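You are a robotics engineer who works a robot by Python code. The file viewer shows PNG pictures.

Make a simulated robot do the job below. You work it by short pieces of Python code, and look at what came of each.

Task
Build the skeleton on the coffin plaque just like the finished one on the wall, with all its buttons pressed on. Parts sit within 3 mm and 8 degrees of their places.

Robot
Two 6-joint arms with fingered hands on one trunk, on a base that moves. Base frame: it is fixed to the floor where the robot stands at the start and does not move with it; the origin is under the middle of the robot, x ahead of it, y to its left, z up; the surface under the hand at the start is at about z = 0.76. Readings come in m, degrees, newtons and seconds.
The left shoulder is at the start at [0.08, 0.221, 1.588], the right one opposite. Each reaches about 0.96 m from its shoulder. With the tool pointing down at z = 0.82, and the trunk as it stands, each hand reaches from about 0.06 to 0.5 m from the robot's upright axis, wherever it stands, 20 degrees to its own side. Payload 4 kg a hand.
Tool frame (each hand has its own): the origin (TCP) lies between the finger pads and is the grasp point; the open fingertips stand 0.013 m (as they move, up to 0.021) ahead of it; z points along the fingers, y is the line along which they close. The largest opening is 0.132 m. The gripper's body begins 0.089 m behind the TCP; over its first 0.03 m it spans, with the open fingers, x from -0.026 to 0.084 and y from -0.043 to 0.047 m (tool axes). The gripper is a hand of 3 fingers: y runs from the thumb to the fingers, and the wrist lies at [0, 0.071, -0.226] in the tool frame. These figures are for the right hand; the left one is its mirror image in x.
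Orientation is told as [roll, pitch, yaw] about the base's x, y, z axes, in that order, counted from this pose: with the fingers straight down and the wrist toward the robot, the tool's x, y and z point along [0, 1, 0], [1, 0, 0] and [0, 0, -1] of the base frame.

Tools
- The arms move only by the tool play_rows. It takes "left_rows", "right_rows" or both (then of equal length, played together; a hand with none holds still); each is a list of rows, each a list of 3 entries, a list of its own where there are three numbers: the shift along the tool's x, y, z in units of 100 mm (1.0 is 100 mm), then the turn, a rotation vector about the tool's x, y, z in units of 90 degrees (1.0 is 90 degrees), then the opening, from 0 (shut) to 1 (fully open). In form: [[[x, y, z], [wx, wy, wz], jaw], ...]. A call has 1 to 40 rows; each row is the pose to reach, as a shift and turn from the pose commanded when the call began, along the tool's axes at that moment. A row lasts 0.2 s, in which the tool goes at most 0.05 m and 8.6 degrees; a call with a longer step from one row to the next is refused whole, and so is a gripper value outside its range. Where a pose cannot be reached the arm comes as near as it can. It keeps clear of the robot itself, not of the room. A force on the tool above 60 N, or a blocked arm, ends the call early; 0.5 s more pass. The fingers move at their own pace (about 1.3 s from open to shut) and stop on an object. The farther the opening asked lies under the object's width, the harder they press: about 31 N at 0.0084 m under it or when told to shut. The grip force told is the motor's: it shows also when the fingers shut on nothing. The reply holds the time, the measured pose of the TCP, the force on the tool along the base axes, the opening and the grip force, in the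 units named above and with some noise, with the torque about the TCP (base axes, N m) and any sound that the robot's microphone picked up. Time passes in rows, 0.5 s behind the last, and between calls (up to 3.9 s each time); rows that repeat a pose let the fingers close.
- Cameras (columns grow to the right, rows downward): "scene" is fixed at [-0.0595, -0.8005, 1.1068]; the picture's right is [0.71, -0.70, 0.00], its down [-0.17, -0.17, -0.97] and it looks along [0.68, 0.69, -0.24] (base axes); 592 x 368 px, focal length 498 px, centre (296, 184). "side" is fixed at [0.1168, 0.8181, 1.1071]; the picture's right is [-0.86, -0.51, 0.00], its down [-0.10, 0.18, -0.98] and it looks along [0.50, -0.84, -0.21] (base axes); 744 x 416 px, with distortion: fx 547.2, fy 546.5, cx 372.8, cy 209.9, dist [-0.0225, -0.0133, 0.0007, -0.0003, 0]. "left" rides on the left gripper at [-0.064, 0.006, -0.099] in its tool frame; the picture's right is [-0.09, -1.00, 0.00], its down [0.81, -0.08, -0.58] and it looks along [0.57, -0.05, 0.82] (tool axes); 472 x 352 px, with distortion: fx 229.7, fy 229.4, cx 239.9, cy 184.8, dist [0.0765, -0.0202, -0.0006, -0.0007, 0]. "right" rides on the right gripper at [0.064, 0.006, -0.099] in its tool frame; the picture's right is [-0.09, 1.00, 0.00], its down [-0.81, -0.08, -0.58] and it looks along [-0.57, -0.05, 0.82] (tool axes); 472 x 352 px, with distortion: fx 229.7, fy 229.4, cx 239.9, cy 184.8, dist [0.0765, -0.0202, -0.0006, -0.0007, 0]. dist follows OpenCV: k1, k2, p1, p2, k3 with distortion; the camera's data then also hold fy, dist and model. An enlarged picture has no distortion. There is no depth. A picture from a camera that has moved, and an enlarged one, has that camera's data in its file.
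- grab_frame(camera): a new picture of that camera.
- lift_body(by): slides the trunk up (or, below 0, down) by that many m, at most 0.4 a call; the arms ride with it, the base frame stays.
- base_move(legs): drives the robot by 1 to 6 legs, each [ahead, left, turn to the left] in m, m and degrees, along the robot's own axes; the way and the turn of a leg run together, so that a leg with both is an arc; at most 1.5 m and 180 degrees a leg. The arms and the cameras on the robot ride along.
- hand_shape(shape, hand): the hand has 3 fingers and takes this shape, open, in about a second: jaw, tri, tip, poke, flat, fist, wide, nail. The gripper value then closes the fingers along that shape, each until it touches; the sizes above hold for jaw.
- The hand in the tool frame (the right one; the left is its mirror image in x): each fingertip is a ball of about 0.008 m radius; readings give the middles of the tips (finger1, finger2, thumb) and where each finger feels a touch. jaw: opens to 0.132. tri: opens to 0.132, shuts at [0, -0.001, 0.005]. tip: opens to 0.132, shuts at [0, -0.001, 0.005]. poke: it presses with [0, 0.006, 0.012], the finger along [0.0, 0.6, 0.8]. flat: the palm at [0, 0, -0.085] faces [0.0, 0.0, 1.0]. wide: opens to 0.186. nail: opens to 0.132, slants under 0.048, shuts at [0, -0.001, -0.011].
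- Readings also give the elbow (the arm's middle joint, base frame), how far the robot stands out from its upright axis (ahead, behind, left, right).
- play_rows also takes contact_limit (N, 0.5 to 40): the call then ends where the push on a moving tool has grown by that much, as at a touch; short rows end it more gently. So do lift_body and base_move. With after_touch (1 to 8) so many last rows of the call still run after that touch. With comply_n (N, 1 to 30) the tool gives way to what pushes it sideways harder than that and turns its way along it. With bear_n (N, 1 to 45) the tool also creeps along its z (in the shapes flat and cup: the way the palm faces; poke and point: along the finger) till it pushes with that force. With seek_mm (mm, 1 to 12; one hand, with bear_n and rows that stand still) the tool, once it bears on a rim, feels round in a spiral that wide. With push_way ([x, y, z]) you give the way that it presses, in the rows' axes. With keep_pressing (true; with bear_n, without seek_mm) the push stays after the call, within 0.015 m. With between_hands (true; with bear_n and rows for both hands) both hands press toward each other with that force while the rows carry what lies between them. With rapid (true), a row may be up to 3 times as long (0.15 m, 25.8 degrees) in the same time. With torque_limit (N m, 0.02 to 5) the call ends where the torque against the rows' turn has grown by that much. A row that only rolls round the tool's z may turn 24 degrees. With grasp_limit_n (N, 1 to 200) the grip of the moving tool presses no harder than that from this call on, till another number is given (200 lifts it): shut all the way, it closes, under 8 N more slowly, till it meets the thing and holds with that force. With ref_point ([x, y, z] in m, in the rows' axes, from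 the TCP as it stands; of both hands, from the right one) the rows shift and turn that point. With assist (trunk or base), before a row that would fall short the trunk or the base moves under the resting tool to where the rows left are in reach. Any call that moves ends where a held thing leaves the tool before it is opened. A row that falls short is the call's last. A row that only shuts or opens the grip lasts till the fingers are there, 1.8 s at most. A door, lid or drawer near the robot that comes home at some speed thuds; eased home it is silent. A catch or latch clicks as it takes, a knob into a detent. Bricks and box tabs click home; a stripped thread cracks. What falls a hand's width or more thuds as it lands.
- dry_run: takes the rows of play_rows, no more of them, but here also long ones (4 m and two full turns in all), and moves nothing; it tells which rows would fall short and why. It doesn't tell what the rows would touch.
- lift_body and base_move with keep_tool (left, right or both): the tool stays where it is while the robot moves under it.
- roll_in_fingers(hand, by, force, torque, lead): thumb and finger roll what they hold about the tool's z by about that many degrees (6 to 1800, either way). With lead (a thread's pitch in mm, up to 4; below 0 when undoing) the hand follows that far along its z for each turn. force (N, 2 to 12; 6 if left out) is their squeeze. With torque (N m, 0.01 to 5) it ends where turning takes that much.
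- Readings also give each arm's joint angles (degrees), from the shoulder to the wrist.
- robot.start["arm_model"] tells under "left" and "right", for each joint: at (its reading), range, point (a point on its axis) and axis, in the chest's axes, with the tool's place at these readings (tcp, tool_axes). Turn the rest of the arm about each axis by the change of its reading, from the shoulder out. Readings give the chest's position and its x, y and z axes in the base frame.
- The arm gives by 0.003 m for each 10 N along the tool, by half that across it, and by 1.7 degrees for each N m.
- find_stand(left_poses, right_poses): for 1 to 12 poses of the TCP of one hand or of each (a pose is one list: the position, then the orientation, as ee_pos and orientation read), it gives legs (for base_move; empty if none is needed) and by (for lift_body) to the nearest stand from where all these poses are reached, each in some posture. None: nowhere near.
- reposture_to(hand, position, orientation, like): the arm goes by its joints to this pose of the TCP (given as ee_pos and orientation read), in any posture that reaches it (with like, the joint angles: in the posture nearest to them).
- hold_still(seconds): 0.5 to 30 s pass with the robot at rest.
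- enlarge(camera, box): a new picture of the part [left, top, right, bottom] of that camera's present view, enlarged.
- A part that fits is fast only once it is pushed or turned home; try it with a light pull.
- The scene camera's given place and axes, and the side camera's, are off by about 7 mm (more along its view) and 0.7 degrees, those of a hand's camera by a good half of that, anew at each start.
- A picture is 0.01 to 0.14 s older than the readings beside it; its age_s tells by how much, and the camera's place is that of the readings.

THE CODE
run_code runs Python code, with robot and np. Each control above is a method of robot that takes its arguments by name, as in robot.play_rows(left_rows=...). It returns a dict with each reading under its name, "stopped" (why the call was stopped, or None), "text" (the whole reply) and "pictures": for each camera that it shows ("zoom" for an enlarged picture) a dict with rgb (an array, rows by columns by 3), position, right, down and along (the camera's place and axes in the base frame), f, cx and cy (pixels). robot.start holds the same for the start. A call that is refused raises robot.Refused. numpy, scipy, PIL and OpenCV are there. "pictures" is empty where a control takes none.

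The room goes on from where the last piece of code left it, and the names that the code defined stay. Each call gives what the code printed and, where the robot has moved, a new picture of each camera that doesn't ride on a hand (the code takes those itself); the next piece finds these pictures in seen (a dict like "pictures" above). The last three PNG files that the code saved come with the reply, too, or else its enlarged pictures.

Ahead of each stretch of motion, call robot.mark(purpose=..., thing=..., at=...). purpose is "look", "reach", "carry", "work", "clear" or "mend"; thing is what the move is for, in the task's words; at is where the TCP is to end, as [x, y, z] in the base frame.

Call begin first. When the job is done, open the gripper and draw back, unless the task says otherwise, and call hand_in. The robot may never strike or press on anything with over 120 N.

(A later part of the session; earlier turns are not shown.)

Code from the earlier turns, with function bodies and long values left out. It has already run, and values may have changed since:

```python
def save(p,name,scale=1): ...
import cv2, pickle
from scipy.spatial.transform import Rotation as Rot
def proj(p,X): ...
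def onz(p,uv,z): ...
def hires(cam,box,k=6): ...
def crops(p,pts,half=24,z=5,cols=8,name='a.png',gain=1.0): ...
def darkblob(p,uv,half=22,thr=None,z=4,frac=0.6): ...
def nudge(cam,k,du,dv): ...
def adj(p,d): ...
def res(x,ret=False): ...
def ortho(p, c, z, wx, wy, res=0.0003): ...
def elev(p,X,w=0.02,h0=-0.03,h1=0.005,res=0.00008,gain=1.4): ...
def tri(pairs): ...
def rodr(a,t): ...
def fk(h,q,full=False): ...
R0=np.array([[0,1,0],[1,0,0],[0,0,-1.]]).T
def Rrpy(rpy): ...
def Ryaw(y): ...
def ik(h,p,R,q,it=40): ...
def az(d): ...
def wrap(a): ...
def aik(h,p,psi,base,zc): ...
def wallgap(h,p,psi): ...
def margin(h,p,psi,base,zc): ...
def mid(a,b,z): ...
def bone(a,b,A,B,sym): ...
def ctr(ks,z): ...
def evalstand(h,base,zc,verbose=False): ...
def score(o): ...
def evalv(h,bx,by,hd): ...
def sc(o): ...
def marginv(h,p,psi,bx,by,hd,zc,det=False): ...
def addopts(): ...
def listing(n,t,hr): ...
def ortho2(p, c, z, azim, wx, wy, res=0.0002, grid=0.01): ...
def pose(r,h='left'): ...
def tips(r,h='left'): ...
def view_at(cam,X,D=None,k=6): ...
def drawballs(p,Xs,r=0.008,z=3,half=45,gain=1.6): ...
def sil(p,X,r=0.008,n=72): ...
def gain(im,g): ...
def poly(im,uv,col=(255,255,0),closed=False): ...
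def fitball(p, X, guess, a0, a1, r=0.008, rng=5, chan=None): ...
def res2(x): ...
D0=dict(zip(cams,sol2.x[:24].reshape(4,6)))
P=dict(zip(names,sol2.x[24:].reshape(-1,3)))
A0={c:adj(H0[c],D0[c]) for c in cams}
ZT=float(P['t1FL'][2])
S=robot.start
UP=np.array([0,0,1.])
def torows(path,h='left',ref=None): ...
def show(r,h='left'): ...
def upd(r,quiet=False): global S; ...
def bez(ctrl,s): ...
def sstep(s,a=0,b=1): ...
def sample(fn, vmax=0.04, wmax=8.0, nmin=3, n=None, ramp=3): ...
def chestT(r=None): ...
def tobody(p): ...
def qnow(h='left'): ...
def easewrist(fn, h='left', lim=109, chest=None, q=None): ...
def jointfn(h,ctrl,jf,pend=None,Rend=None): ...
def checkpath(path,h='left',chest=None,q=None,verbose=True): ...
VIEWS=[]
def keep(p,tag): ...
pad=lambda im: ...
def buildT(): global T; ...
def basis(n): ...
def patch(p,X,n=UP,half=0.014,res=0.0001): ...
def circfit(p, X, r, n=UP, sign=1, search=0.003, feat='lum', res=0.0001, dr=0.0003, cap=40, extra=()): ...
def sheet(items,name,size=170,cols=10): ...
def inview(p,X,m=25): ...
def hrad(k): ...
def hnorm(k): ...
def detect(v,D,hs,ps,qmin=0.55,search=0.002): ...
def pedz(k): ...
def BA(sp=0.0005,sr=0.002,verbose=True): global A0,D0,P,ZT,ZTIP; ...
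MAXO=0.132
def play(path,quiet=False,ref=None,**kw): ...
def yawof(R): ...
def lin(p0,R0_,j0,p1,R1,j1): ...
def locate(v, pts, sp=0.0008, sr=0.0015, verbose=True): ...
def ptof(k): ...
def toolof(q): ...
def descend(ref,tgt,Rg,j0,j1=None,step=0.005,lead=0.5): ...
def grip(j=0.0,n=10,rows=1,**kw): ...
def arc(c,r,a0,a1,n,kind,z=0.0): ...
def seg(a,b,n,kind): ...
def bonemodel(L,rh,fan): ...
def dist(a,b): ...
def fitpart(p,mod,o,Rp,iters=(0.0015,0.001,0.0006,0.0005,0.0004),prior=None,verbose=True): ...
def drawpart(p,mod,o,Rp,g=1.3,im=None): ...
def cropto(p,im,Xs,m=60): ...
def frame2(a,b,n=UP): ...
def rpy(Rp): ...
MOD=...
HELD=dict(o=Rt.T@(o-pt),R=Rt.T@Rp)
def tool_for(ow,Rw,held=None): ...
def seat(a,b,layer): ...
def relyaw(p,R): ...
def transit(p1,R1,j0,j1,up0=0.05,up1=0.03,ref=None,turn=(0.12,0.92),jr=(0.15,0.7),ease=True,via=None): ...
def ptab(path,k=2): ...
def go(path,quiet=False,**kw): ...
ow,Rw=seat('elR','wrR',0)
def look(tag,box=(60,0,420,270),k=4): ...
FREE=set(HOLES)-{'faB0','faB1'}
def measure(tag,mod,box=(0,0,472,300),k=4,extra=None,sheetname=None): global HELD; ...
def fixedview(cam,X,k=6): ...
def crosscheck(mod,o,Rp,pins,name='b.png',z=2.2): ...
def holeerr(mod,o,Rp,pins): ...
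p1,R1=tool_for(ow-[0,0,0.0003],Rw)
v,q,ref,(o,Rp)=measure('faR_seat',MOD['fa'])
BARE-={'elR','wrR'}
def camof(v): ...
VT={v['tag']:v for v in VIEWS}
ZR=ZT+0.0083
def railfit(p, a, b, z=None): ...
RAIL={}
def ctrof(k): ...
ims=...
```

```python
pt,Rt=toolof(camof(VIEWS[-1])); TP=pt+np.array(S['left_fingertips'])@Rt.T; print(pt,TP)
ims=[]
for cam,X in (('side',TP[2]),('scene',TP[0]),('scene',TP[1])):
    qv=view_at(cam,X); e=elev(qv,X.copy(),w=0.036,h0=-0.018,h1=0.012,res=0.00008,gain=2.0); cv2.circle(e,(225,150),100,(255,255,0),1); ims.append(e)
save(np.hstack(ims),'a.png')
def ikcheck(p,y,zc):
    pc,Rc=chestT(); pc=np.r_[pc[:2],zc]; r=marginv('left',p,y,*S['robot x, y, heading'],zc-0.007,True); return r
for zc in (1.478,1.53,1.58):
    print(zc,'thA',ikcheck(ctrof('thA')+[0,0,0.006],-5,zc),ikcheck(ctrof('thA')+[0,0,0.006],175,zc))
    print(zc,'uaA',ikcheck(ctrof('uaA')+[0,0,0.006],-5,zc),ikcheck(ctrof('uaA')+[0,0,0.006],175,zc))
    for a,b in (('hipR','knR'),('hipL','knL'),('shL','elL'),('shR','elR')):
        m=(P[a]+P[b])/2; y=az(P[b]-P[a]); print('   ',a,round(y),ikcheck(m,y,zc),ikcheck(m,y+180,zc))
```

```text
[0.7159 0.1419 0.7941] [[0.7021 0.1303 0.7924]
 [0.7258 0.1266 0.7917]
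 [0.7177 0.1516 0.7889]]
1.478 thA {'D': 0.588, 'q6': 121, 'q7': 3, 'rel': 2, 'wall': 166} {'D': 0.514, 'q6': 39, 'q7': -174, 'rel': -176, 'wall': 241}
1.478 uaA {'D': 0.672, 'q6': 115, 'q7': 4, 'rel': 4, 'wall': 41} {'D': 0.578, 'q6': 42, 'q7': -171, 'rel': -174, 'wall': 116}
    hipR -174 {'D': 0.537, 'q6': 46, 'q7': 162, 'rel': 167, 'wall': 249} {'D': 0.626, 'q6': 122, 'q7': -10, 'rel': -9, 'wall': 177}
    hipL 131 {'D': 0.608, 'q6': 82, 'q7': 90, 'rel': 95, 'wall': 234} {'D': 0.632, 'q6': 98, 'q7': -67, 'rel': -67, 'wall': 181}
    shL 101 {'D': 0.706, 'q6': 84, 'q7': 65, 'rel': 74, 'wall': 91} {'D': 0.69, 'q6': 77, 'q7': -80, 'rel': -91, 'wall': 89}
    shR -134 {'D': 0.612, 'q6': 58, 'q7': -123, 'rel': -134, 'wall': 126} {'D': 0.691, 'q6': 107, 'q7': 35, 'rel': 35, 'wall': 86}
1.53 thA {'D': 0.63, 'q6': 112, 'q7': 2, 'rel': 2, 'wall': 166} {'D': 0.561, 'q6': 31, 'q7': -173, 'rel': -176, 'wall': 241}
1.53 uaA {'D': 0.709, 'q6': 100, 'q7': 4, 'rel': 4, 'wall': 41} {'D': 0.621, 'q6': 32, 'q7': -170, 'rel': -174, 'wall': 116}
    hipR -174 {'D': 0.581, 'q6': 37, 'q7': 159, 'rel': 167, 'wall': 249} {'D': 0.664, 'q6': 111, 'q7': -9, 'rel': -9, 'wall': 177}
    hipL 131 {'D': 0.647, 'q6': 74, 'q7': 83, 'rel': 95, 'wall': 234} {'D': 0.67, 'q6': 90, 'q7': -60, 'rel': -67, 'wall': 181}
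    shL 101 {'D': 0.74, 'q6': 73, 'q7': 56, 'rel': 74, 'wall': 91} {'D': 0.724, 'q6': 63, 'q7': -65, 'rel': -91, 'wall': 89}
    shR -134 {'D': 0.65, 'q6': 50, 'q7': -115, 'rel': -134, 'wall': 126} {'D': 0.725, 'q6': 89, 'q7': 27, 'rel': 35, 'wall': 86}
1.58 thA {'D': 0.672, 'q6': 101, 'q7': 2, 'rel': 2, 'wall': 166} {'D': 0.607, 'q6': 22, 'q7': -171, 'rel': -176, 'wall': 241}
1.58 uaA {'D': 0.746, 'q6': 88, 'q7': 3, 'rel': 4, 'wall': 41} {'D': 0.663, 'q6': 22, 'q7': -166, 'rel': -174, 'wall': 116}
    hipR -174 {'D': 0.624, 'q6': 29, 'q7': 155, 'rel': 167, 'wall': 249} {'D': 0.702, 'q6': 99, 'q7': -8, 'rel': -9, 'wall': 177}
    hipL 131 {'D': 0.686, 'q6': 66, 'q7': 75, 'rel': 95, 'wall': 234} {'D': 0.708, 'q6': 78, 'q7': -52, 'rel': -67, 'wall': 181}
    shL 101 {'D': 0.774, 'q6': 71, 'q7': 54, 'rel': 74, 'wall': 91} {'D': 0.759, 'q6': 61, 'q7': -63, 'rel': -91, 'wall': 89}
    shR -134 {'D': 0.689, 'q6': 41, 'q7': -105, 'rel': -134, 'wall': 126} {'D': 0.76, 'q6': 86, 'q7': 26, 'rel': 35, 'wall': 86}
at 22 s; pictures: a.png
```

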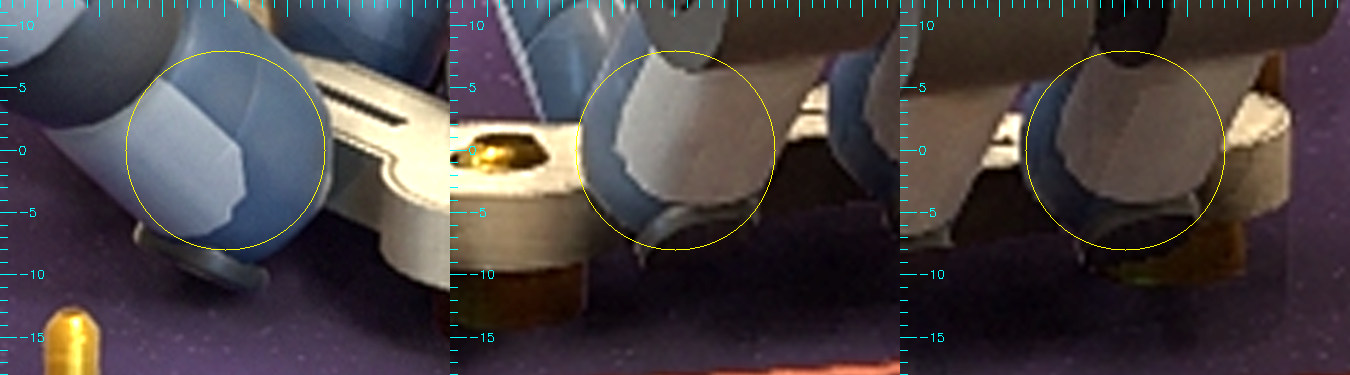

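```python
def axis(k): d=P[k+'1']-P[k+'0']; return d/np.linalg.norm(d)
def leave(p1,R1,jopen,j1,mark,**kw):
    # open in place, draw back and flow on to the next hover
    p0,Rr=pose(S); path=[(p0,Rr,jopen)]+transit(p1,R1,jopen,j1,**kw); robot.mark(**mark); ptab(path,3); return go(path)
gA=ctrof('faA')+axis('faA')*0.020; gA[2]=0.7867; yA=az(axis('faA'))-90
robot.mark(purpose='clear',thing='forearm bone',at=(pose(S)[0]+[0,0,0.03]).tolist())
leave(gA+[0,0,0.022],Ryaw(yA),0.024/MAXO,0.031/MAXO,dict(purpose='reach',thing='second forearm bone',at=gA.tolist()),up0=0.06,up1=0.03)
v,q,ref=measure('faA_pick',None); print(ref[0],rpy(ref[1]@R0.T),gA,yA)
o,Rp=fitpart(q,MOD['fa'],*frame2(P['faA0'],P['faA1'])); print(o,rpy(Rp),ctrof('faA'))
def plan_view(q,g,Rg,z,lat,name='a.png',res=0.00012,w=(0.10,0.09),tipx=((-0.012,1),(0.012,1),(0,-1))):
    y=yawof(Rg); im=gain(ortho2(q,g,z,y+90,w[0],w[1],res),1.2)
    for x,s in tipx:
        for l,col in zip(lat,((255,0,0),(0,255,0))):
            cv2.circle(im,(int((w[1]/2+s*l)/res),int((w[0]/2-x)/res)),int(0.008/res),col,1,cv2.LINE_AA)
    save(im[::-1,::-1].copy(),name)
plan_view(q,gA,Ryaw(yA),ZR,(0.024,0.015))
```

```text
[[716, 143, 795, -1, -11, -99], [695, 116, 841, -1, -10, -106], [651, 59, 850, -1, -8, -130], [607, 2, 852, -1, -6, -153], [564, -53, 850, 0, -3, -177], [526, -103, 841, 0, -1, 160], [512, -121, 809, 0, 0, 151], [512, -121, 809, 0, 0, 151]]
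rows 19 ikerr 0.0000 margins [ 77.  47.  37. 135.  29.  20.] maxstep [4. 3. 6. 2. 4. 5.] end [ -21.  -19.  103.  -18.  -48. -151.]
t 26.9 stop None pos [0.5093, -0.1187, 0.8082] rpy [0.2, -0.3, 151.2] F [0.1, 1.0, -0.2] T [-0.02, -0.01, 0.03] open 0.0306 grip 0.0
  tips [[-0.0118, 0.0232, 0.0062], [0.0119, 0.0234, 0.0054], [0.0002, -0.0245, 0.0038]] q [-20.6, -19.2, 0.0, 102.7, -17.6, -46.9, -151.6] chest [0.1126, -0.0537, 1.4766]
  | left joints allow a turn about the tool's z of: [10.0, -110.0] | stops so far: 1
['faA0', 'faA1', 'uaB0', 'uaB1']
locate n 4 dpos [-0.66 -1.48 -1.22] drot [-0.04  0.04 -0.11] res px [0.5 0.2 0.2 0.5]
[ 0.5105 -0.1192  0.8082] [  0.12  -0.27 151.25] [ 0.5117 -0.1213  0.7867] -208.50221767369615
fit: inliers 234/240 med 0.037 mm off [-0.05 -0.02 -0.01]
[ 0.5213 -0.1036  0.784 ] [  -0.12    0.02 -118.6 ] [ 0.5212 -0.1037  0.7837]
at 27 s; pictures: scene, side, a.png
```

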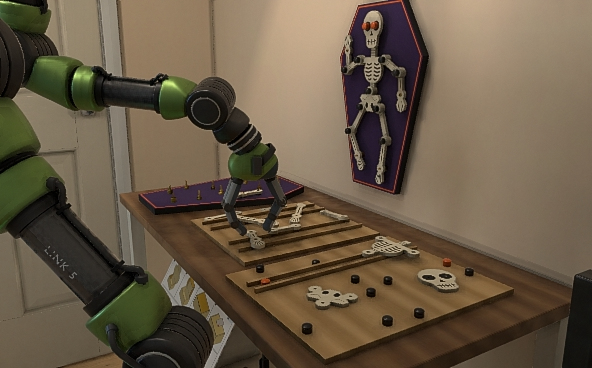

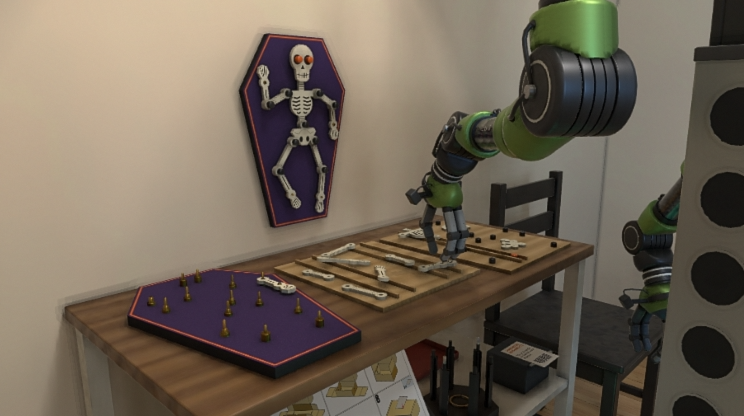

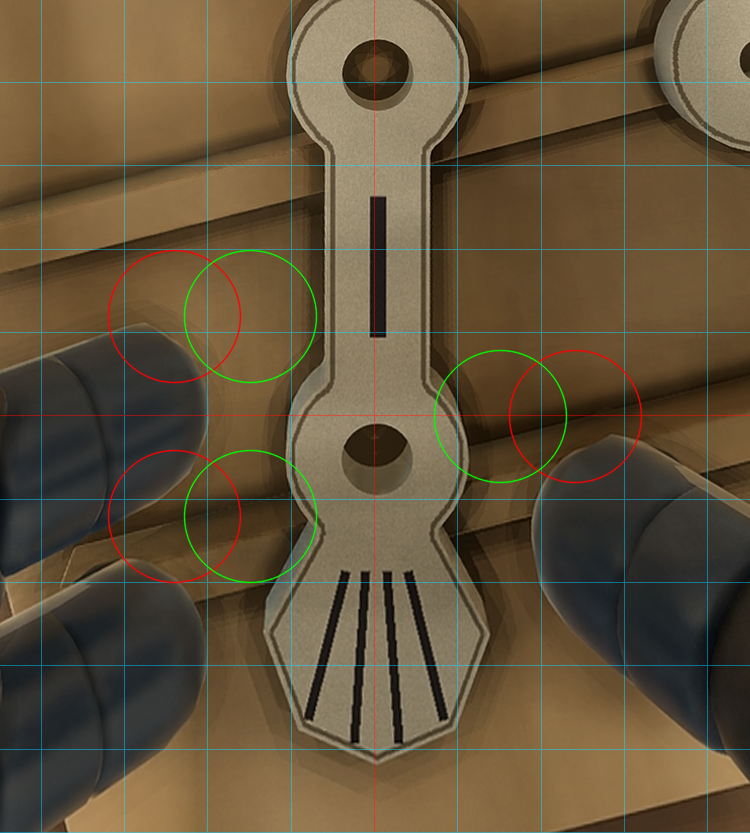

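```python
gA=ctrof('faA')+axis('faA')*0.0162; gA[2]=0.7875
play(descend(ref,gA,Ryaw(yA),0.031/MAXO,0.0275/MAXO),ref=ref,contact_limit=3)
if S['stopped'] is None: grip(0.0,10)
def heldnow(mod,o0,Rp0,box=(150,40,350,260),k=4,name='a.png'):
    global HELD
    v=hires('left',list(box),k=k); q=adj(v,D0['left']); pt,Rt=toolof(q)
    Hs=o0+mod['holes']@Rp0.T; cs=[circfit(q,h,mod['rh'],Rp0[:,2],search=0.005) for h in Hs]; print('hole q',[round(c['q'],2) for c in cs])
    Y=np.array([c['X'] for c in cs]); a=np.arctan2(*( (Rp0.T@(Y[1]-Y[0]))[[1,0]]))-np.arctan2(*((mod['holes'][1]-mod['holes'][0])[[1,0]]))
    Rp=Rp0@rodr(UP,a); o=Y.mean(0)-Rp@mod['holes'].mean(0)
    o,Rp=fitpart(q,mod,o,Rp); HELD=dict(o=Rt.T@(o-pt),R=Rt.T@Rp)
    print('part',o,rpy(Rp),'in tool',np.round(HELD['o']*1000,1),rpy(np.diag([1,-1,-1])@HELD['R']))
    save(drawpart(q,mod,o,Rp),name,0.7)
heldnow(MOD['fa'],o,Rp)
```

```text
t 28.3 stop None pos [0.5134, -0.1185, 0.7901] rpy [0.1, 0.3, 151.8] F [-1.2, -0.7, -0.1] T [-0.02, 0.04, 0.01] open 0.0279 grip 0.0
  tips [[-0.0125, 0.0221, 0.0055], [0.0127, 0.0225, 0.0046], [0.0004, -0.0232, 0.0039]] q [-20.3, -18.3, 0.0, 98.6, -19.2, -43.6, -149.9] chest [0.1125, -0.0537, 1.4766]
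  | left joints allow a turn about the tool's z of: [10.0, -120.0] | stops so far: 1
t 29.6 stop None pos [0.5139, -0.1189, 0.7899] rpy [0.1, 0.3, 151.8] F [-0.6, 1.1, 0.7] T [-0.04, 0.0, 0.01] open 0.0148 grip 10.4
  tips [[-0.0116, 0.011, 0.0031], [0.0118, 0.0168, 0.0047], [-0.0003, -0.0124, 0.0028]] q [-20.3, -18.2, 0.0, 98.5, -19.1, -43.6, -149.9] chest [0.1125, -0.0537, 1.4766]
  | left_mean force: [0.06, -0.14, 0.43] | left_touch: [[-0.0114, 0.0056, 0.0062], [0.0091, 0.0128, 0.0049], [0.0029, -0.0082, 0.0065]] | right_mean force: [-0.17, 0.15, 0.09] | left joints allow a turn about the tool's z of: [10.0, -120.0] | stops so far: 1
hole q [0.91, 0.67]
fit: inliers 192/240 med 0.025 mm off [-0.05 -0.01  0.02]
part [ 0.5228 -0.1058  0.7838] [  -0.41    1.14 -122.57] in tool [-16.6  -0.1   3.3] [-0.69  1.19 -4.38]
at 30 s; pictures: scene, side, a.png
```

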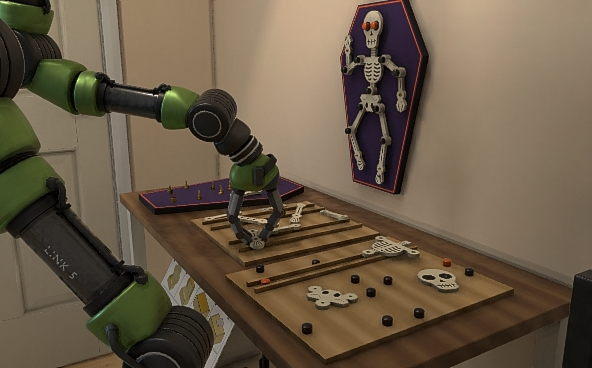

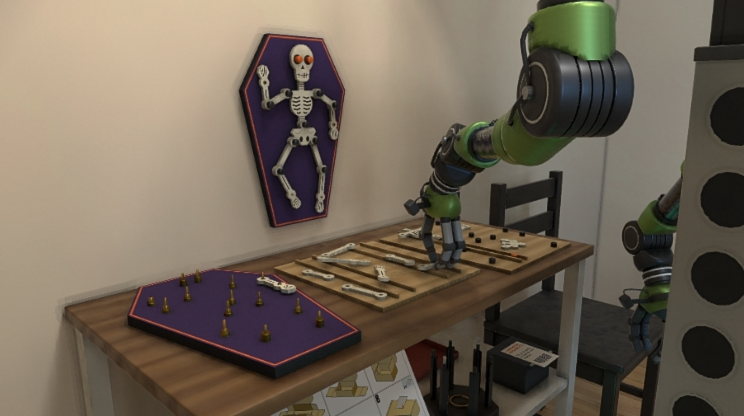

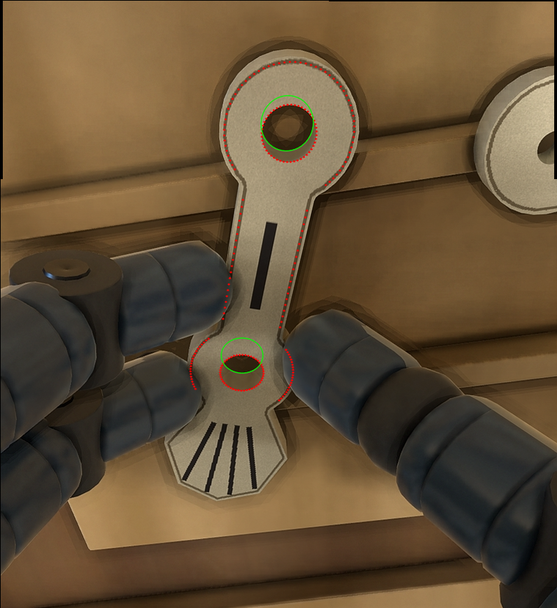

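```python
FREE-={'faA0','faA1'}
def carry(tag,thing,mod,ow,Rw,pins,h,up0=0.06,up1=0.03,**kw):
    p1,R1=tool_for(ow+[0,0,h],Rw); path=transit(p1,R1,0,0,up0=up0,up1=up1,**kw); ptab(path,3)
    robot.mark(purpose='carry',thing=thing,at=tool_for(ow,Rw)[0].tolist()); go(path)
    return check(tag,mod,pins)
def check(tag,mod,pins,extra=None):
    v,q,ref,(o,Rp)=measure(tag,mod,extra=extra); holeerr(mod,o,Rp,pins); crosscheck(mod,o,Rp,pins); return v,q,ref,o,Rp
ow,Rw=seat('elL','wrL',0)
v,q,ref,o,Rp=carry('faL_hover','second forearm bone',MOD['fa'],ow,Rw,['elL','wrL'],0.023)
```

```text
[[514, -119, 801, 0, 0, 152], [565, -50, 840, 0, 0, 167], [632, 41, 846, 0, 0, -169], [698, 132, 847, 1, 0, -145], [761, 217, 845, 1, 1, -120], [814, 289, 835, 1, 1, -97], [823, 301, 816, 1, 1, -95]]
rows 18 ikerr 0.0000 margins [ 65.  46.  38. 122.  45.  16.] maxstep [7. 6. 9. 3. 3. 7.] end [ 42.  30.  45. -42. -66. -93.]
t 34.9 stop None pos [0.824, 0.2992, 0.818] rpy [1.3, 0.8, -94.8] F [0.6, 0.8, -0.3] T [-0.01, 0.02, 0.01] open 0.0078 grip 8.3
  tips [[-0.0116, 0.0079, 0.0037], [0.0122, 0.013, 0.005], [0.001, -0.0085, 0.0022]] q [41.6, 30.2, 0.0, 43.9, -42.7, -65.4, -92.1] chest [0.1143, -0.0537, 1.4777]
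  | left_touch: [[-0.0091, 0.0041, 0.0117], [0.0097, 0.0115, 0.0142], [0.0044, -0.0099, 0.013]] | left joints allow a turn about the tool's z of: [60.0, -20.0] | stops so far: 1
['p_elL', 'p_eyeR', 'p_shL']
locate n 3 dpos [-1.06  0.27 -0.17] drot [0.03 0.07 0.03] res px [0.4 0.3 0.5]
fit: inliers 31/240 med 0.059 mm off [ 0.34 -0.06  0.05]
slip mm [ -5.8   -0.34 -13.83] deg [ 12.3  -20.15  -0.56]
tool [0.8254 0.2975 0.8155] reading [0.824  0.2992 0.818 ] part [0.8028 0.2998 0.8256] [11.5  20.81 -6.05]
hole-pin mm {'elL': [-3.23, -3.04, 28.8], 'wrL': [-5.77, -0.42, 23.42]}
at 35 s; pictures: scene, side, b.png
```

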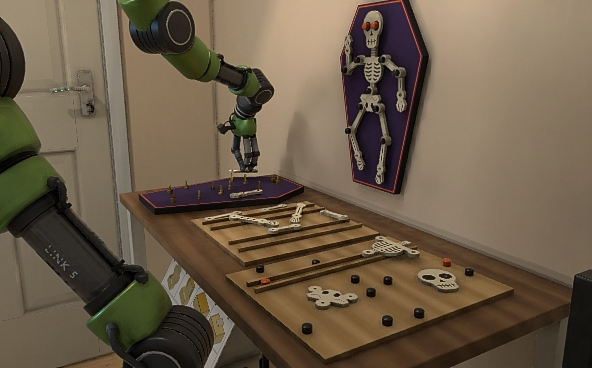

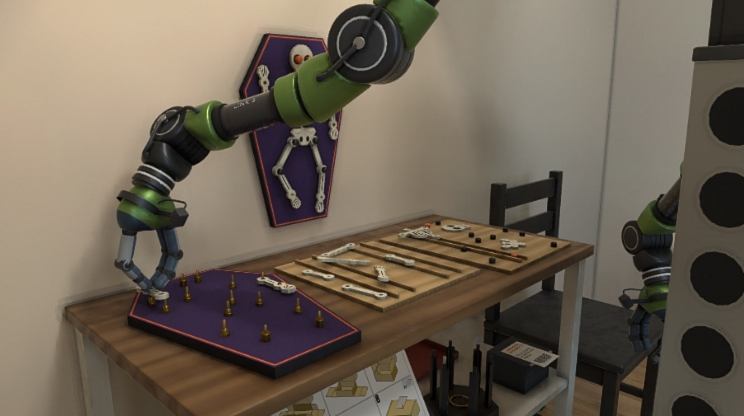

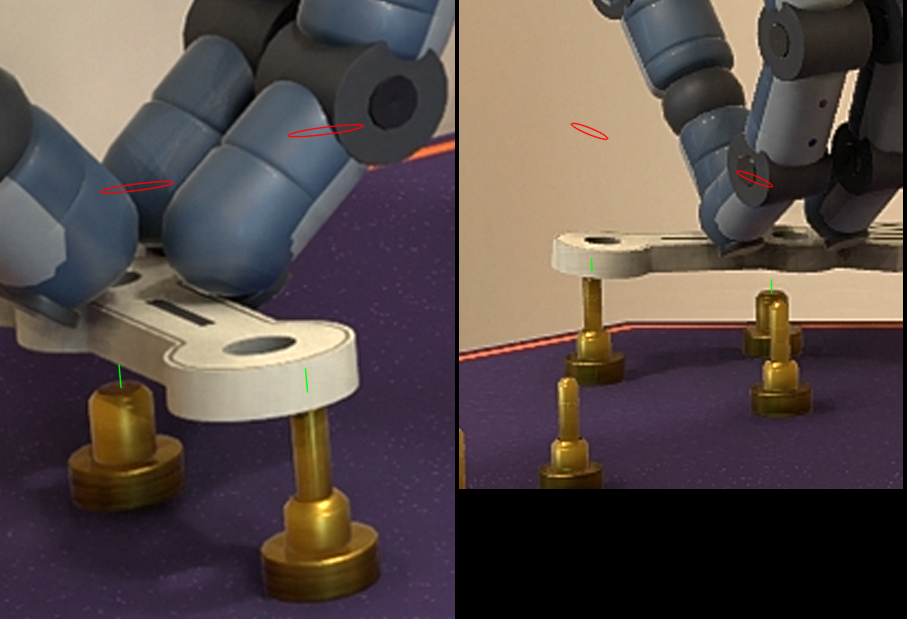

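```python
def refind(q,mod,o0,Rp0,search=0.007):
    Hs=o0+mod['holes']@Rp0.T; cs=[circfit(q,h,mod['rh'],Rp0[:,2],search=search) for h in Hs]; print('hole q',[round(c['q'],2) for c in cs],[round(c['r']*1000,2) for c in cs])
    Y=np.array([c['X'] for c in cs]); a=np.arctan2(*((Rp0.T@(Y[1]-Y[0]))[[1,0]]))-np.arctan2(*((mod['holes'][1]-mod['holes'][0])[[1,0]]))
    Rp=Rp0@rodr(UP,a); o=Y.mean(0)-Rp@mod['holes'].mean(0)
    k=np.linalg.norm(mod['holes'][1]-mod['holes'][0])/np.linalg.norm(Y[1]-Y[0]); o=q['position']+(o-q['position'])*k
    return fitpart(q,mod,o,Rp)
o,Rp=refind(q,MOD['fa'],ow+[0,0,0.0175],Rw); pt,Rt=ref; HELD=dict(o=Rt.T@(o-pt),R=Rt.T@Rp)
print(o,rpy(Rp),np.round(HELD['o']*1000,1),rpy(np.diag([1,-1,-1])@HELD['R'])); holeerr(MOD['fa'],o,Rp,['elL','wrL']); crosscheck(MOD['fa'],o,Rp,['elL','wrL'])
im=drawpart(q,MOD['fa'],o,Rp)
for X in pt+np.array(S['left_fingertips'])@Rt.T: poly(im,sil(q,X))
save(cropto(q,im,o+MOD['fa']['holes']@Rp.T,220),'a.png')
print(robot.grab_frame(camera='left').keys())
```

```text
hole q [1.0, 0.64] [np.float64(4.06), np.float64(3.83)]
fit: inliers 149/240 med 0.028 mm off [-0.03  0.03  0.01]
[0.8106 0.3024 0.8063] [  0.71   4.22 -14.94] [-15.3  -3.5   8.9] [ -0.18   5.3  -10.16]
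hole-pin mm {'elL': [4.53, 2.37, 3.14], 'wrL': [3.48, -1.96, 10.12]}
dict_keys(['stopped', 'text', 'taken', 'pictures'])
at 35 s; pictures: b.png, a.png
```

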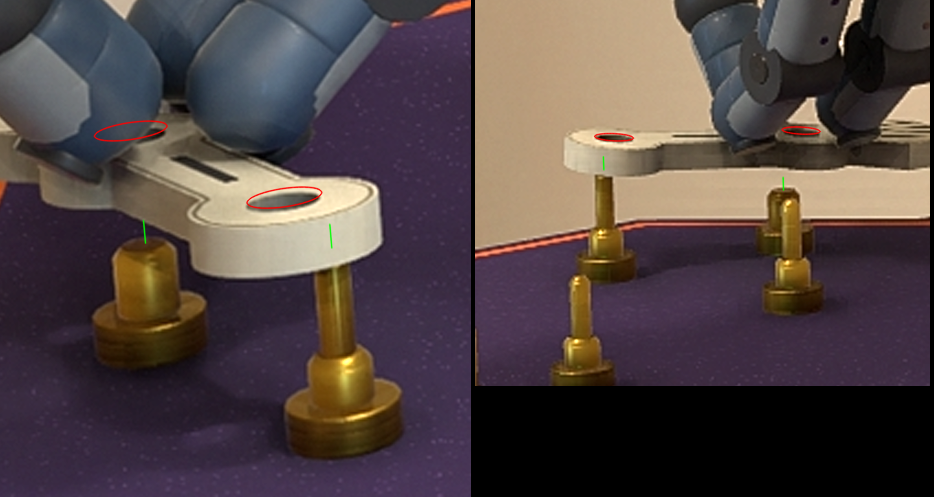

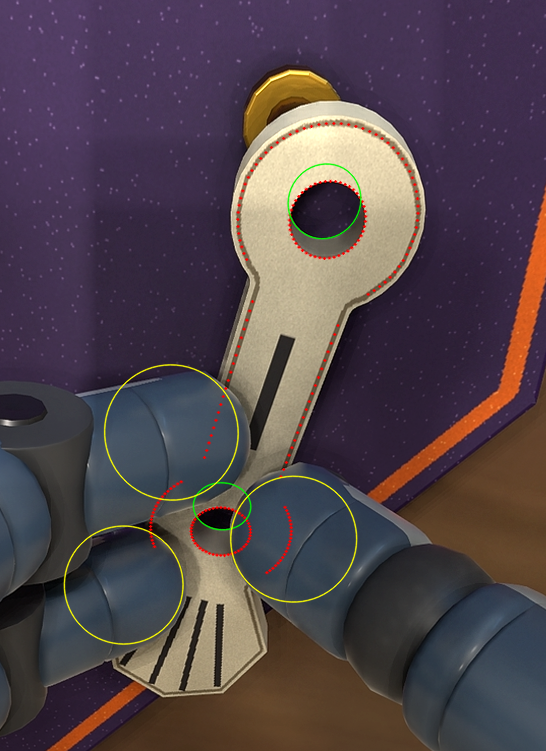

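```python
robot.mark(purpose='carry',thing='second forearm bone',at=tool_for(ow,Rw)[0].tolist())
Rw2=Rw@rodr(np.array([0,1.,0]),np.radians(1.5))
pa,Ra=tool_for(ow+[0,0,0.0205],Rw2); pb,_=tool_for(ow+[0,0,0.0125],Rw2)
f=lin(ref[0],ref[1],0,pa,Ra,0)
path=[(f(0.4)[0]+[0,0,0.0015],f(0.4)[1],0),f(1),(pa-[0,0,0.001],Ra,0),((pa+pb)/2,Ra,0),(pb,Ra,0)]
play(path,ref=ref,contact_limit=3)
def check(tag,mod,pins,extra=None,re=False):
    global HELD
    v,q,ref=measure(tag,None,extra=extra); pt,Rt=ref
    o,Rp=refind(q,mod,pt+Rt@HELD['o'],Rt@HELD['R'],search=0.005)
    new=dict(o=Rt.T@(o-pt),R=Rt.T@Rp); print('slip mm',np.round((new['o']-HELD['o'])*1000,2),'deg',np.round(np.degrees(Rot.from_matrix(new['R']@HELD['R'].T).as_rotvec()),2)); HELD=new
    print('tool',pt,'part',o,rpy(Rp),'in tool',np.round(HELD['o']*1000,1))
    holeerr(mod,o,Rp,pins); crosscheck(mod,o,Rp,pins); return v,q,ref,o,Rp
v,q,ref,o,Rp=check('faL_low',MOD['fa'],['elL','wrL'])
```

```text
t 36.3 stop None pos [0.8205, 0.3001, 0.812] rpy [3.3, -0.6, -89.1] F [0.2, -0.1, -1.0] T [-0.01, 0.0, 0.01] open 0.0077 grip 9.8
  tips [[-0.0116, 0.0079, 0.0037], [0.0122, 0.013, 0.005], [0.001, -0.0085, 0.0022]] q [42.4, 29.1, 0.0, 45.3, -41.4, -67.2, -87.4] chest [0.1143, -0.0537, 1.4778]
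  | left_touch: [[-0.008, 0.0045, 0.0119], [0.0083, 0.0114, 0.0141], [0.005, -0.0089, 0.0125]] | left joints allow a turn about the tool's z of: [60.0, -30.0] | stops so far: 1
['p_eyeR', 'p_shL']
locate n 2 dpos [-0.2   0.29 -0.34] drot [0.01 0.01 0.02] res px [0.1 0.1]
hole q [1.0, 0.64] [np.float64(4.07), np.float64(4.08)]
fit: inliers 154/240 med 0.031 mm off [-0.03  0.04  0.01]
slip mm [0.09 0.37 0.27] deg [1.88 0.49 0.4 ]
tool [0.8195 0.2995 0.8123] part [0.8048 0.3022 0.8022] [ 1.79  1.74 -9.37] in tool [-15.3  -3.1   9.2]
hole-pin mm {'elL': [-1.62, 0.2, -1.93], 'wrL': [-1.68, -0.0, 6.95]}
at 36 s; pictures: scene, side, b.png
```

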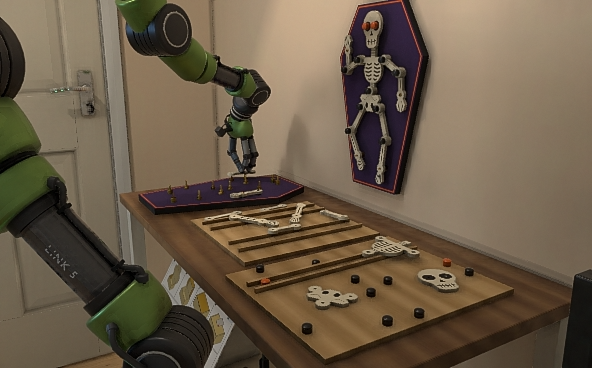

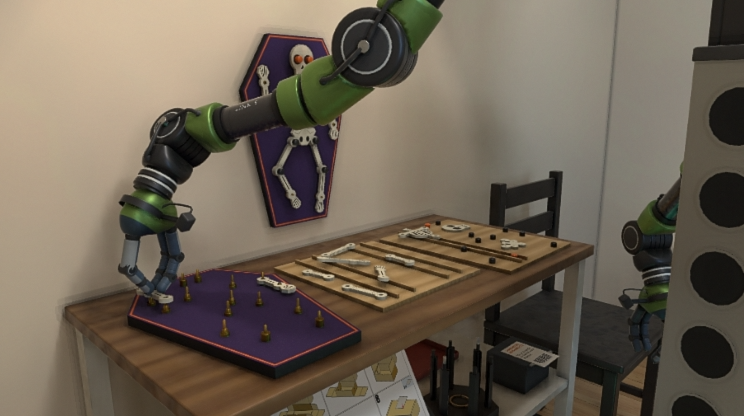

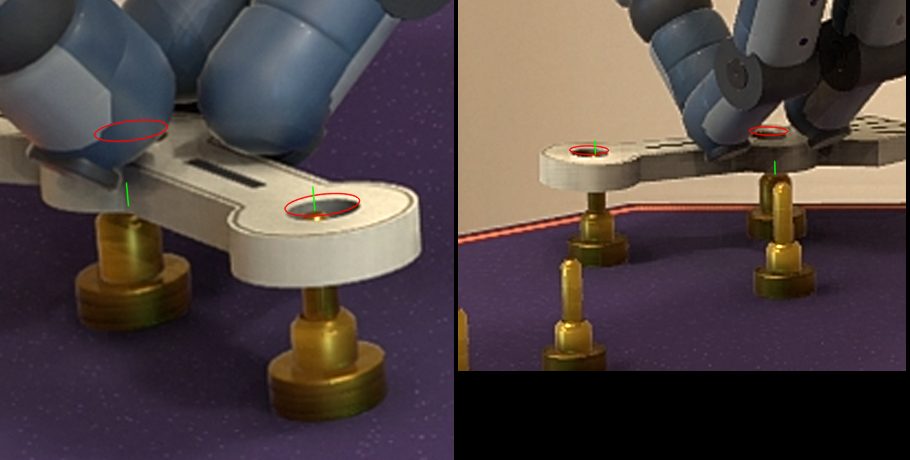

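```python
def lower(ref,ow,Rw,dz=-0.0003,n=4,lim=5,first=0.001,bias=np.zeros(3)):
    p1,R1=tool_for(ow+[0,0,dz]+bias,Rw)
    return play([(np.r_[p1[:2],z],R1,0) for z in np.linspace(ref[0][2]-first,p1[2],n)],ref=ref,contact_limit=lim)
lower(ref,ow,Rw,dz=0.0,n=5)
v,q,ref,o,Rp=check('faL_seat',MOD['fa'],['elL','wrL']); print('seat z',ow[2])
```

```text
t 37.9 stop None pos [0.8211, 0.3005, 0.8006] rpy [5.3, -2.7, -88.5] F [-0.2, 0.0, 3.1] T [-0.03, 0.0, 0.0] open 0.0076 grip 10.0
  tips [[-0.0116, 0.0079, 0.0037], [0.0122, 0.013, 0.005], [0.001, -0.0085, 0.0022]] q [43.4, 29.3, 0.0, 43.1, -39.8, -63.8, -86.0] chest [0.1138, -0.054, 1.4778]
  | left_touch: [[-0.0078, 0.0034, 0.0116], [0.0104, 0.0112, 0.0131], [0.0047, -0.009, 0.0116]] | left joints allow a turn about the tool's z of: [60.0, -20.0] | stops so far: 1
['p_eyeR', 'p_shL']
locate n 2 dpos [-0.43 -2.06 -0.35] drot [-0.04  0.03 -0.04] res px [0.2 0. ]
hole q [0.82, 0.53] [np.float64(4.08), np.float64(4.08)]
fit: inliers 123/240 med 0.026 mm off [-0.02  0.05  0.  ]
slip mm [ 0.11 -0.13 -0.28] deg [-0.5   0.68  0.18]
tool [0.8208 0.2996 0.8004] part [0.8065 0.302  0.7901] [-0.22 -1.32 -9.09] in tool [-15.2  -3.2   8.9]
hole-pin mm {'elL': [0.22, -0.3, -15.27], 'wrL': [0.21, -0.28, -4.05]}
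seat z 0.7897145190605963
at 38 s; pictures: scene, side, b.png
```

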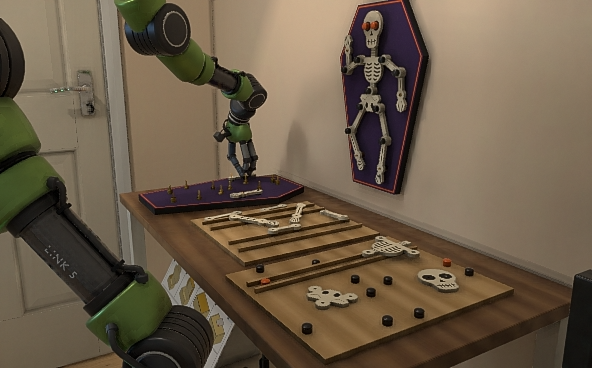

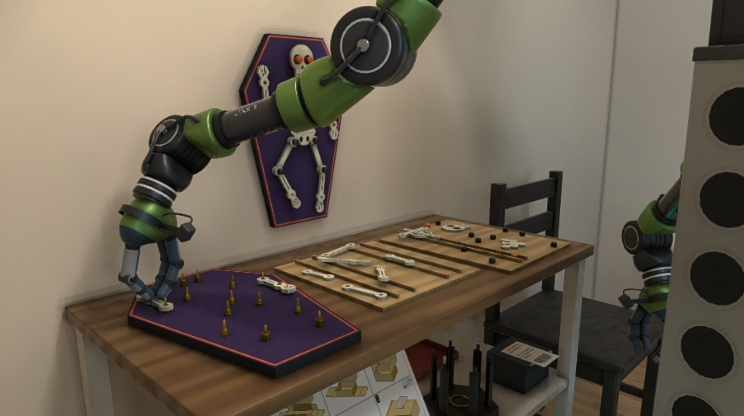

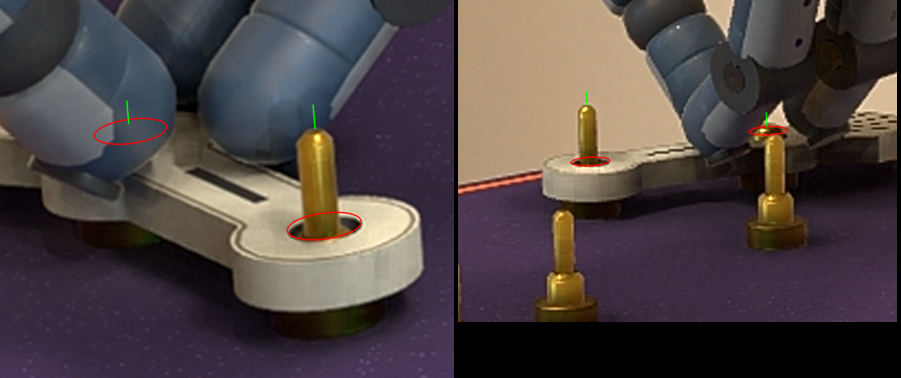

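```python
BARE-={'elL','wrL'}
gT=ctrof('thA')+axis('thA')*0.004; yT=az(axis('thA'))-90
leave(np.r_[gT[:2],0.835],Ryaw(yT),0.028/MAXO,0.9,dict(purpose='reach',thing='thigh bone',at=[float(gT[0]),float(gT[1]),0.775]),up0=0.05,up1=0.015,jr=(0.3,1.0))
upd(robot.hand_shape(shape='nail',hand='left'))
v=look('thA_high',(0,0,472,300),3); v['obs'],it=detect(v,D0['left'],sorted(FREE),sorted(BARE),search=0.003); print(list(v['obs']))
save(gain(v['rgb'],1.3),'a.png',0.7)
```

```text
[[821, 300, 801, 5, -3, -88], [787, 267, 841, 5, -2, -89], [703, 184, 848, 3, -1, -92], [618, 101, 848, 1, 0, -94], [579, 63, 835, 0, 0, -95], [579, 63, 835, 0, 0, -95]]
rows 13 ikerr 0.0000 margins [ 64.  55.  42. 124.  14.  78.] maxstep [ 6.  6. 11.  1.  5.  3.] end [   7.  -11.  101.  -39. -101.  -78.]
t 42.4 stop None pos [0.579, 0.0639, 0.8332] rpy [-0.1, 0.3, -95.6] F [-0.2, 0.4, -0.1] T [-0.02, 0.04, 0.01] open 0.1185 grip 0.0
  tips [[-0.0118, 0.0671, 0.0051], [0.0118, 0.0673, 0.005], [0.0004, -0.0675, 0.0036]] q [7.3, -11.4, 0.0, 100.5, -39.2, -99.4, -77.4] chest [0.1119, -0.0527, 1.4787]
  | left joints allow a turn about the tool's z of: [70.0, -30.0] | stops so far: 1
t 43.3 stop None pos [0.5787, 0.0644, 0.8328] rpy [-0.1, 0.3, -95.6] F [0.2, -0.1, 1.0] T [0.03, 0.0, 0.0] open 0.131 grip 0.0
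  tips [[-0.0114, 0.0744, 0.0047], [0.0115, 0.0745, 0.0048], [0.0004, -0.0761, 0.0034]] q [7.4, -11.4, 0.0, 100.5, -39.2, -99.3, -77.5] chest [0.1119, -0.0526, 1.4787]
  | stops so far: 1
['shA0', 'shA1', 'shB0', 'thA0', 'thA1', 'thB1', 'uaA0', 'uaA1', 'p_knR']
at 43 s; pictures: scene, side, a.png
```

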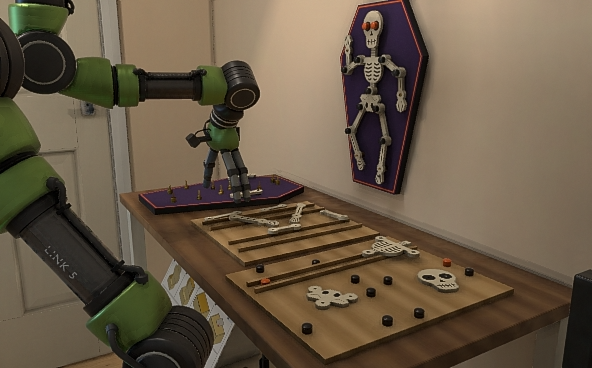

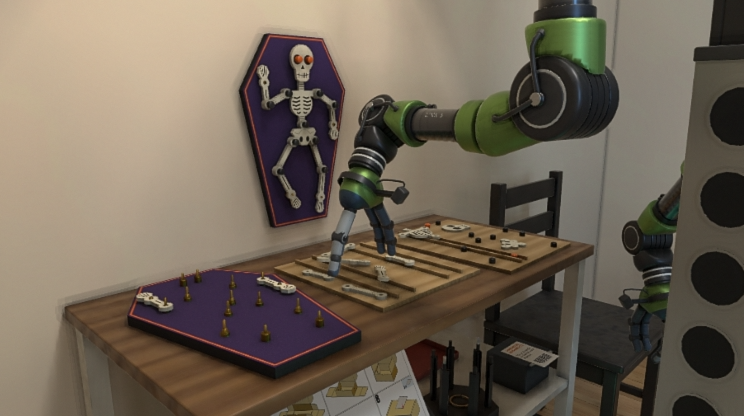

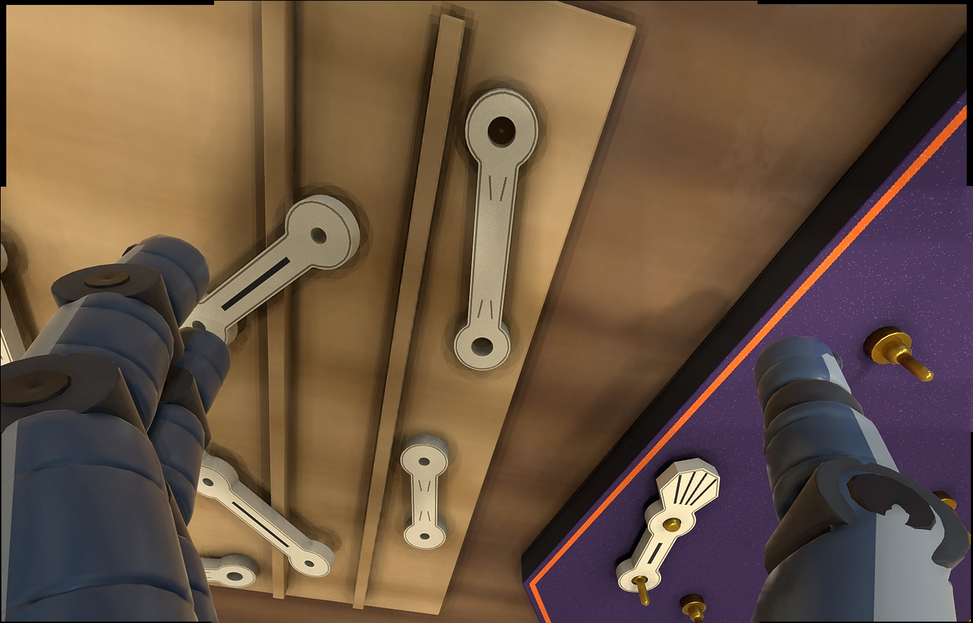

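```python
q=locate(v,[(ptof(k),uv) for k,uv in v['obs'].items()]); ref=toolof(q); print(ref[0])
tg=np.r_[gT[:2],0.800]; J=0.022/MAXO
path=[(ref[0]+(tg-ref[0])*sstep(s),Ryaw(yT),1+(J-1)*min(1,s*1.3)) for s in np.arange(1,8)/7]
play(path,ref=ref)
v,q,ref=measure('thA_pick',None); pt,Rt=ref; print(pt)
TP=pt+np.array(S['left_fingertips'])@Rt.T
im=gain(v['rgb'],1.3)
for X in TP: poly(im,sil(q,X))
save(im[100:900,300:1400],'a.png',0.8)
ims=[]
for cam in ('side','scene'):
    qv=view_at(cam,pt); im=gain(qv['rgb'],1.8)[:360]
    for X in TP: poly(im,sil(qv,X))
    ims.append(im[:,im.shape[1]//2-200:im.shape[1]//2+200])
save(np.hstack(ims),'b.png',2)
```

```text
locate n 9 dpos [-0.84  0.27 -0.05] drot [-0.01  0.01  0.02] res px [0.3 0.5 0.4 0.3 0.4 0.1 0.1 0.1 0.4]
[0.5783 0.0643 0.8325]
t 45.3 stop None pos [0.5806, 0.0642, 0.8014] rpy [-0.1, -0.4, -95.2] F [0.0, 0.4, -0.5] T [0.0, -0.01, -0.02] open 0.027 grip 3.6
  tips [[-0.0128, 0.0218, -0.0107], [0.0117, 0.0215, -0.0107], [-0.0001, -0.0218, -0.0122]] q [7.8, -10.4, 0.0, 94.4, -38.1, -95.2, -74.1] chest [0.1119, -0.0526, 1.4787]
  | left joints allow a turn about the tool's z of: [80.0, -40.0] | stops so far: 1
['shA0', 'thA0', 'thA1', 'uaA0', 'uaA1']
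locate n 5 dpos [-0.4  -0.54 -0.77] drot [-0.03  0.05 -0.03] res px [0.2 0.2 0.4 0.3 0.4]
[0.5796 0.0632 0.8013]
at 45 s; pictures: scene, side, a.png, b.png
```

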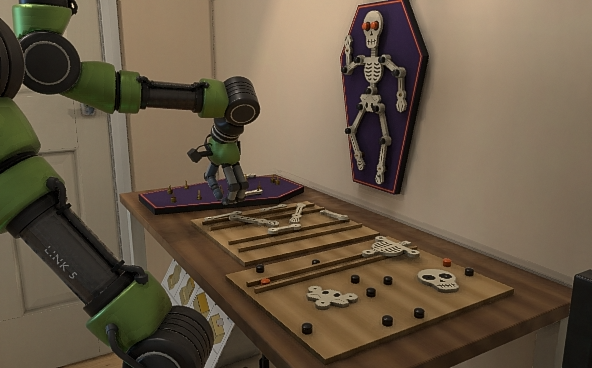

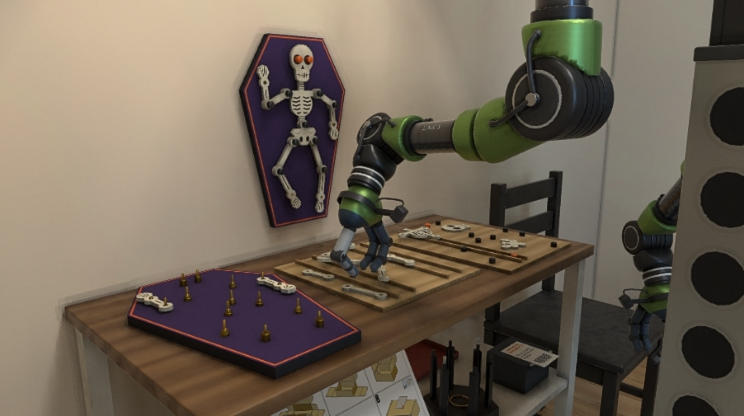

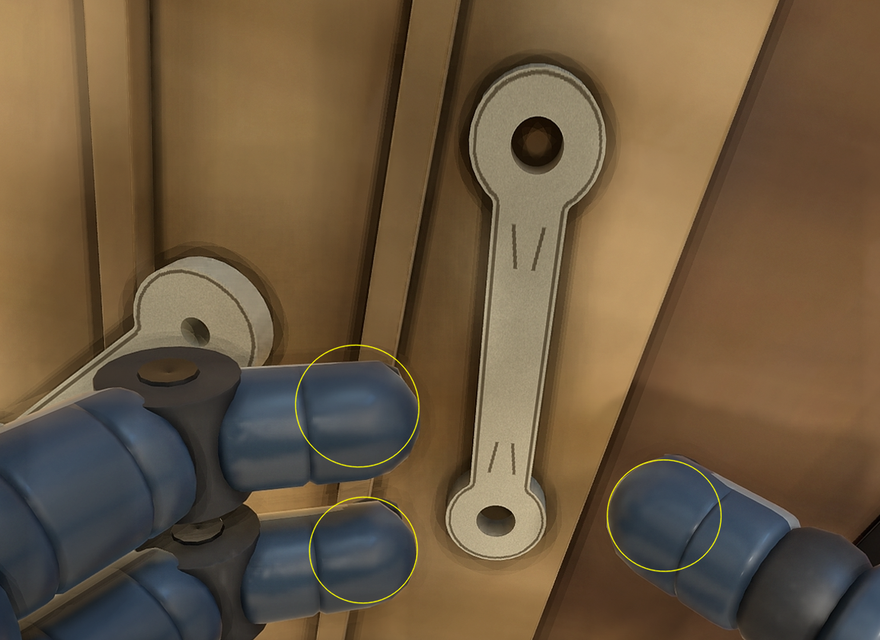

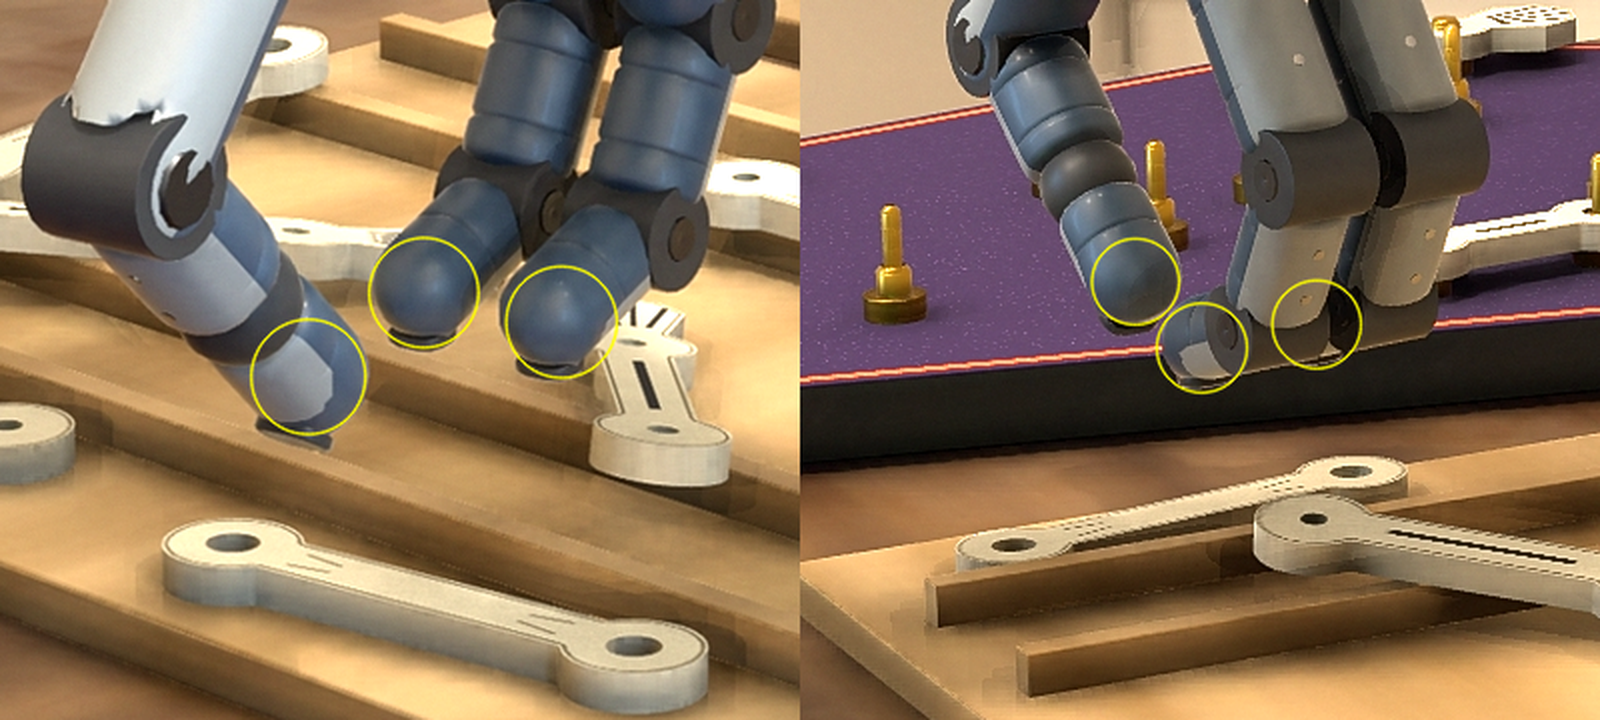

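```python
v2_=hires('left',[150,120,340,230],k=4); q2=adj(v2_,D0['left']); p2,R2=toolof(q2); im=gain(v2_['rgb'],1.5)
for X in p2+np.array(S['left_fingertips'])@R2.T: poly(im,sil(q2,X))
save(im,'a.png')
ims=[]
for cam,X in (('side',TP[2]),('side',TP[0]),('scene',TP[2]),('scene',TP[0])):
    qv=view_at(cam,X); e=elev(qv,X.copy(),w=0.032,h0=-0.015,h1=0.012,res=0.00008,gain=2.0); cv2.circle(e,(200,150),100,(255,255,0),1); ims.append(e)
save(np.hstack(ims),'b.png')
```

```text
at 45 s; pictures: a.png, b.png
```

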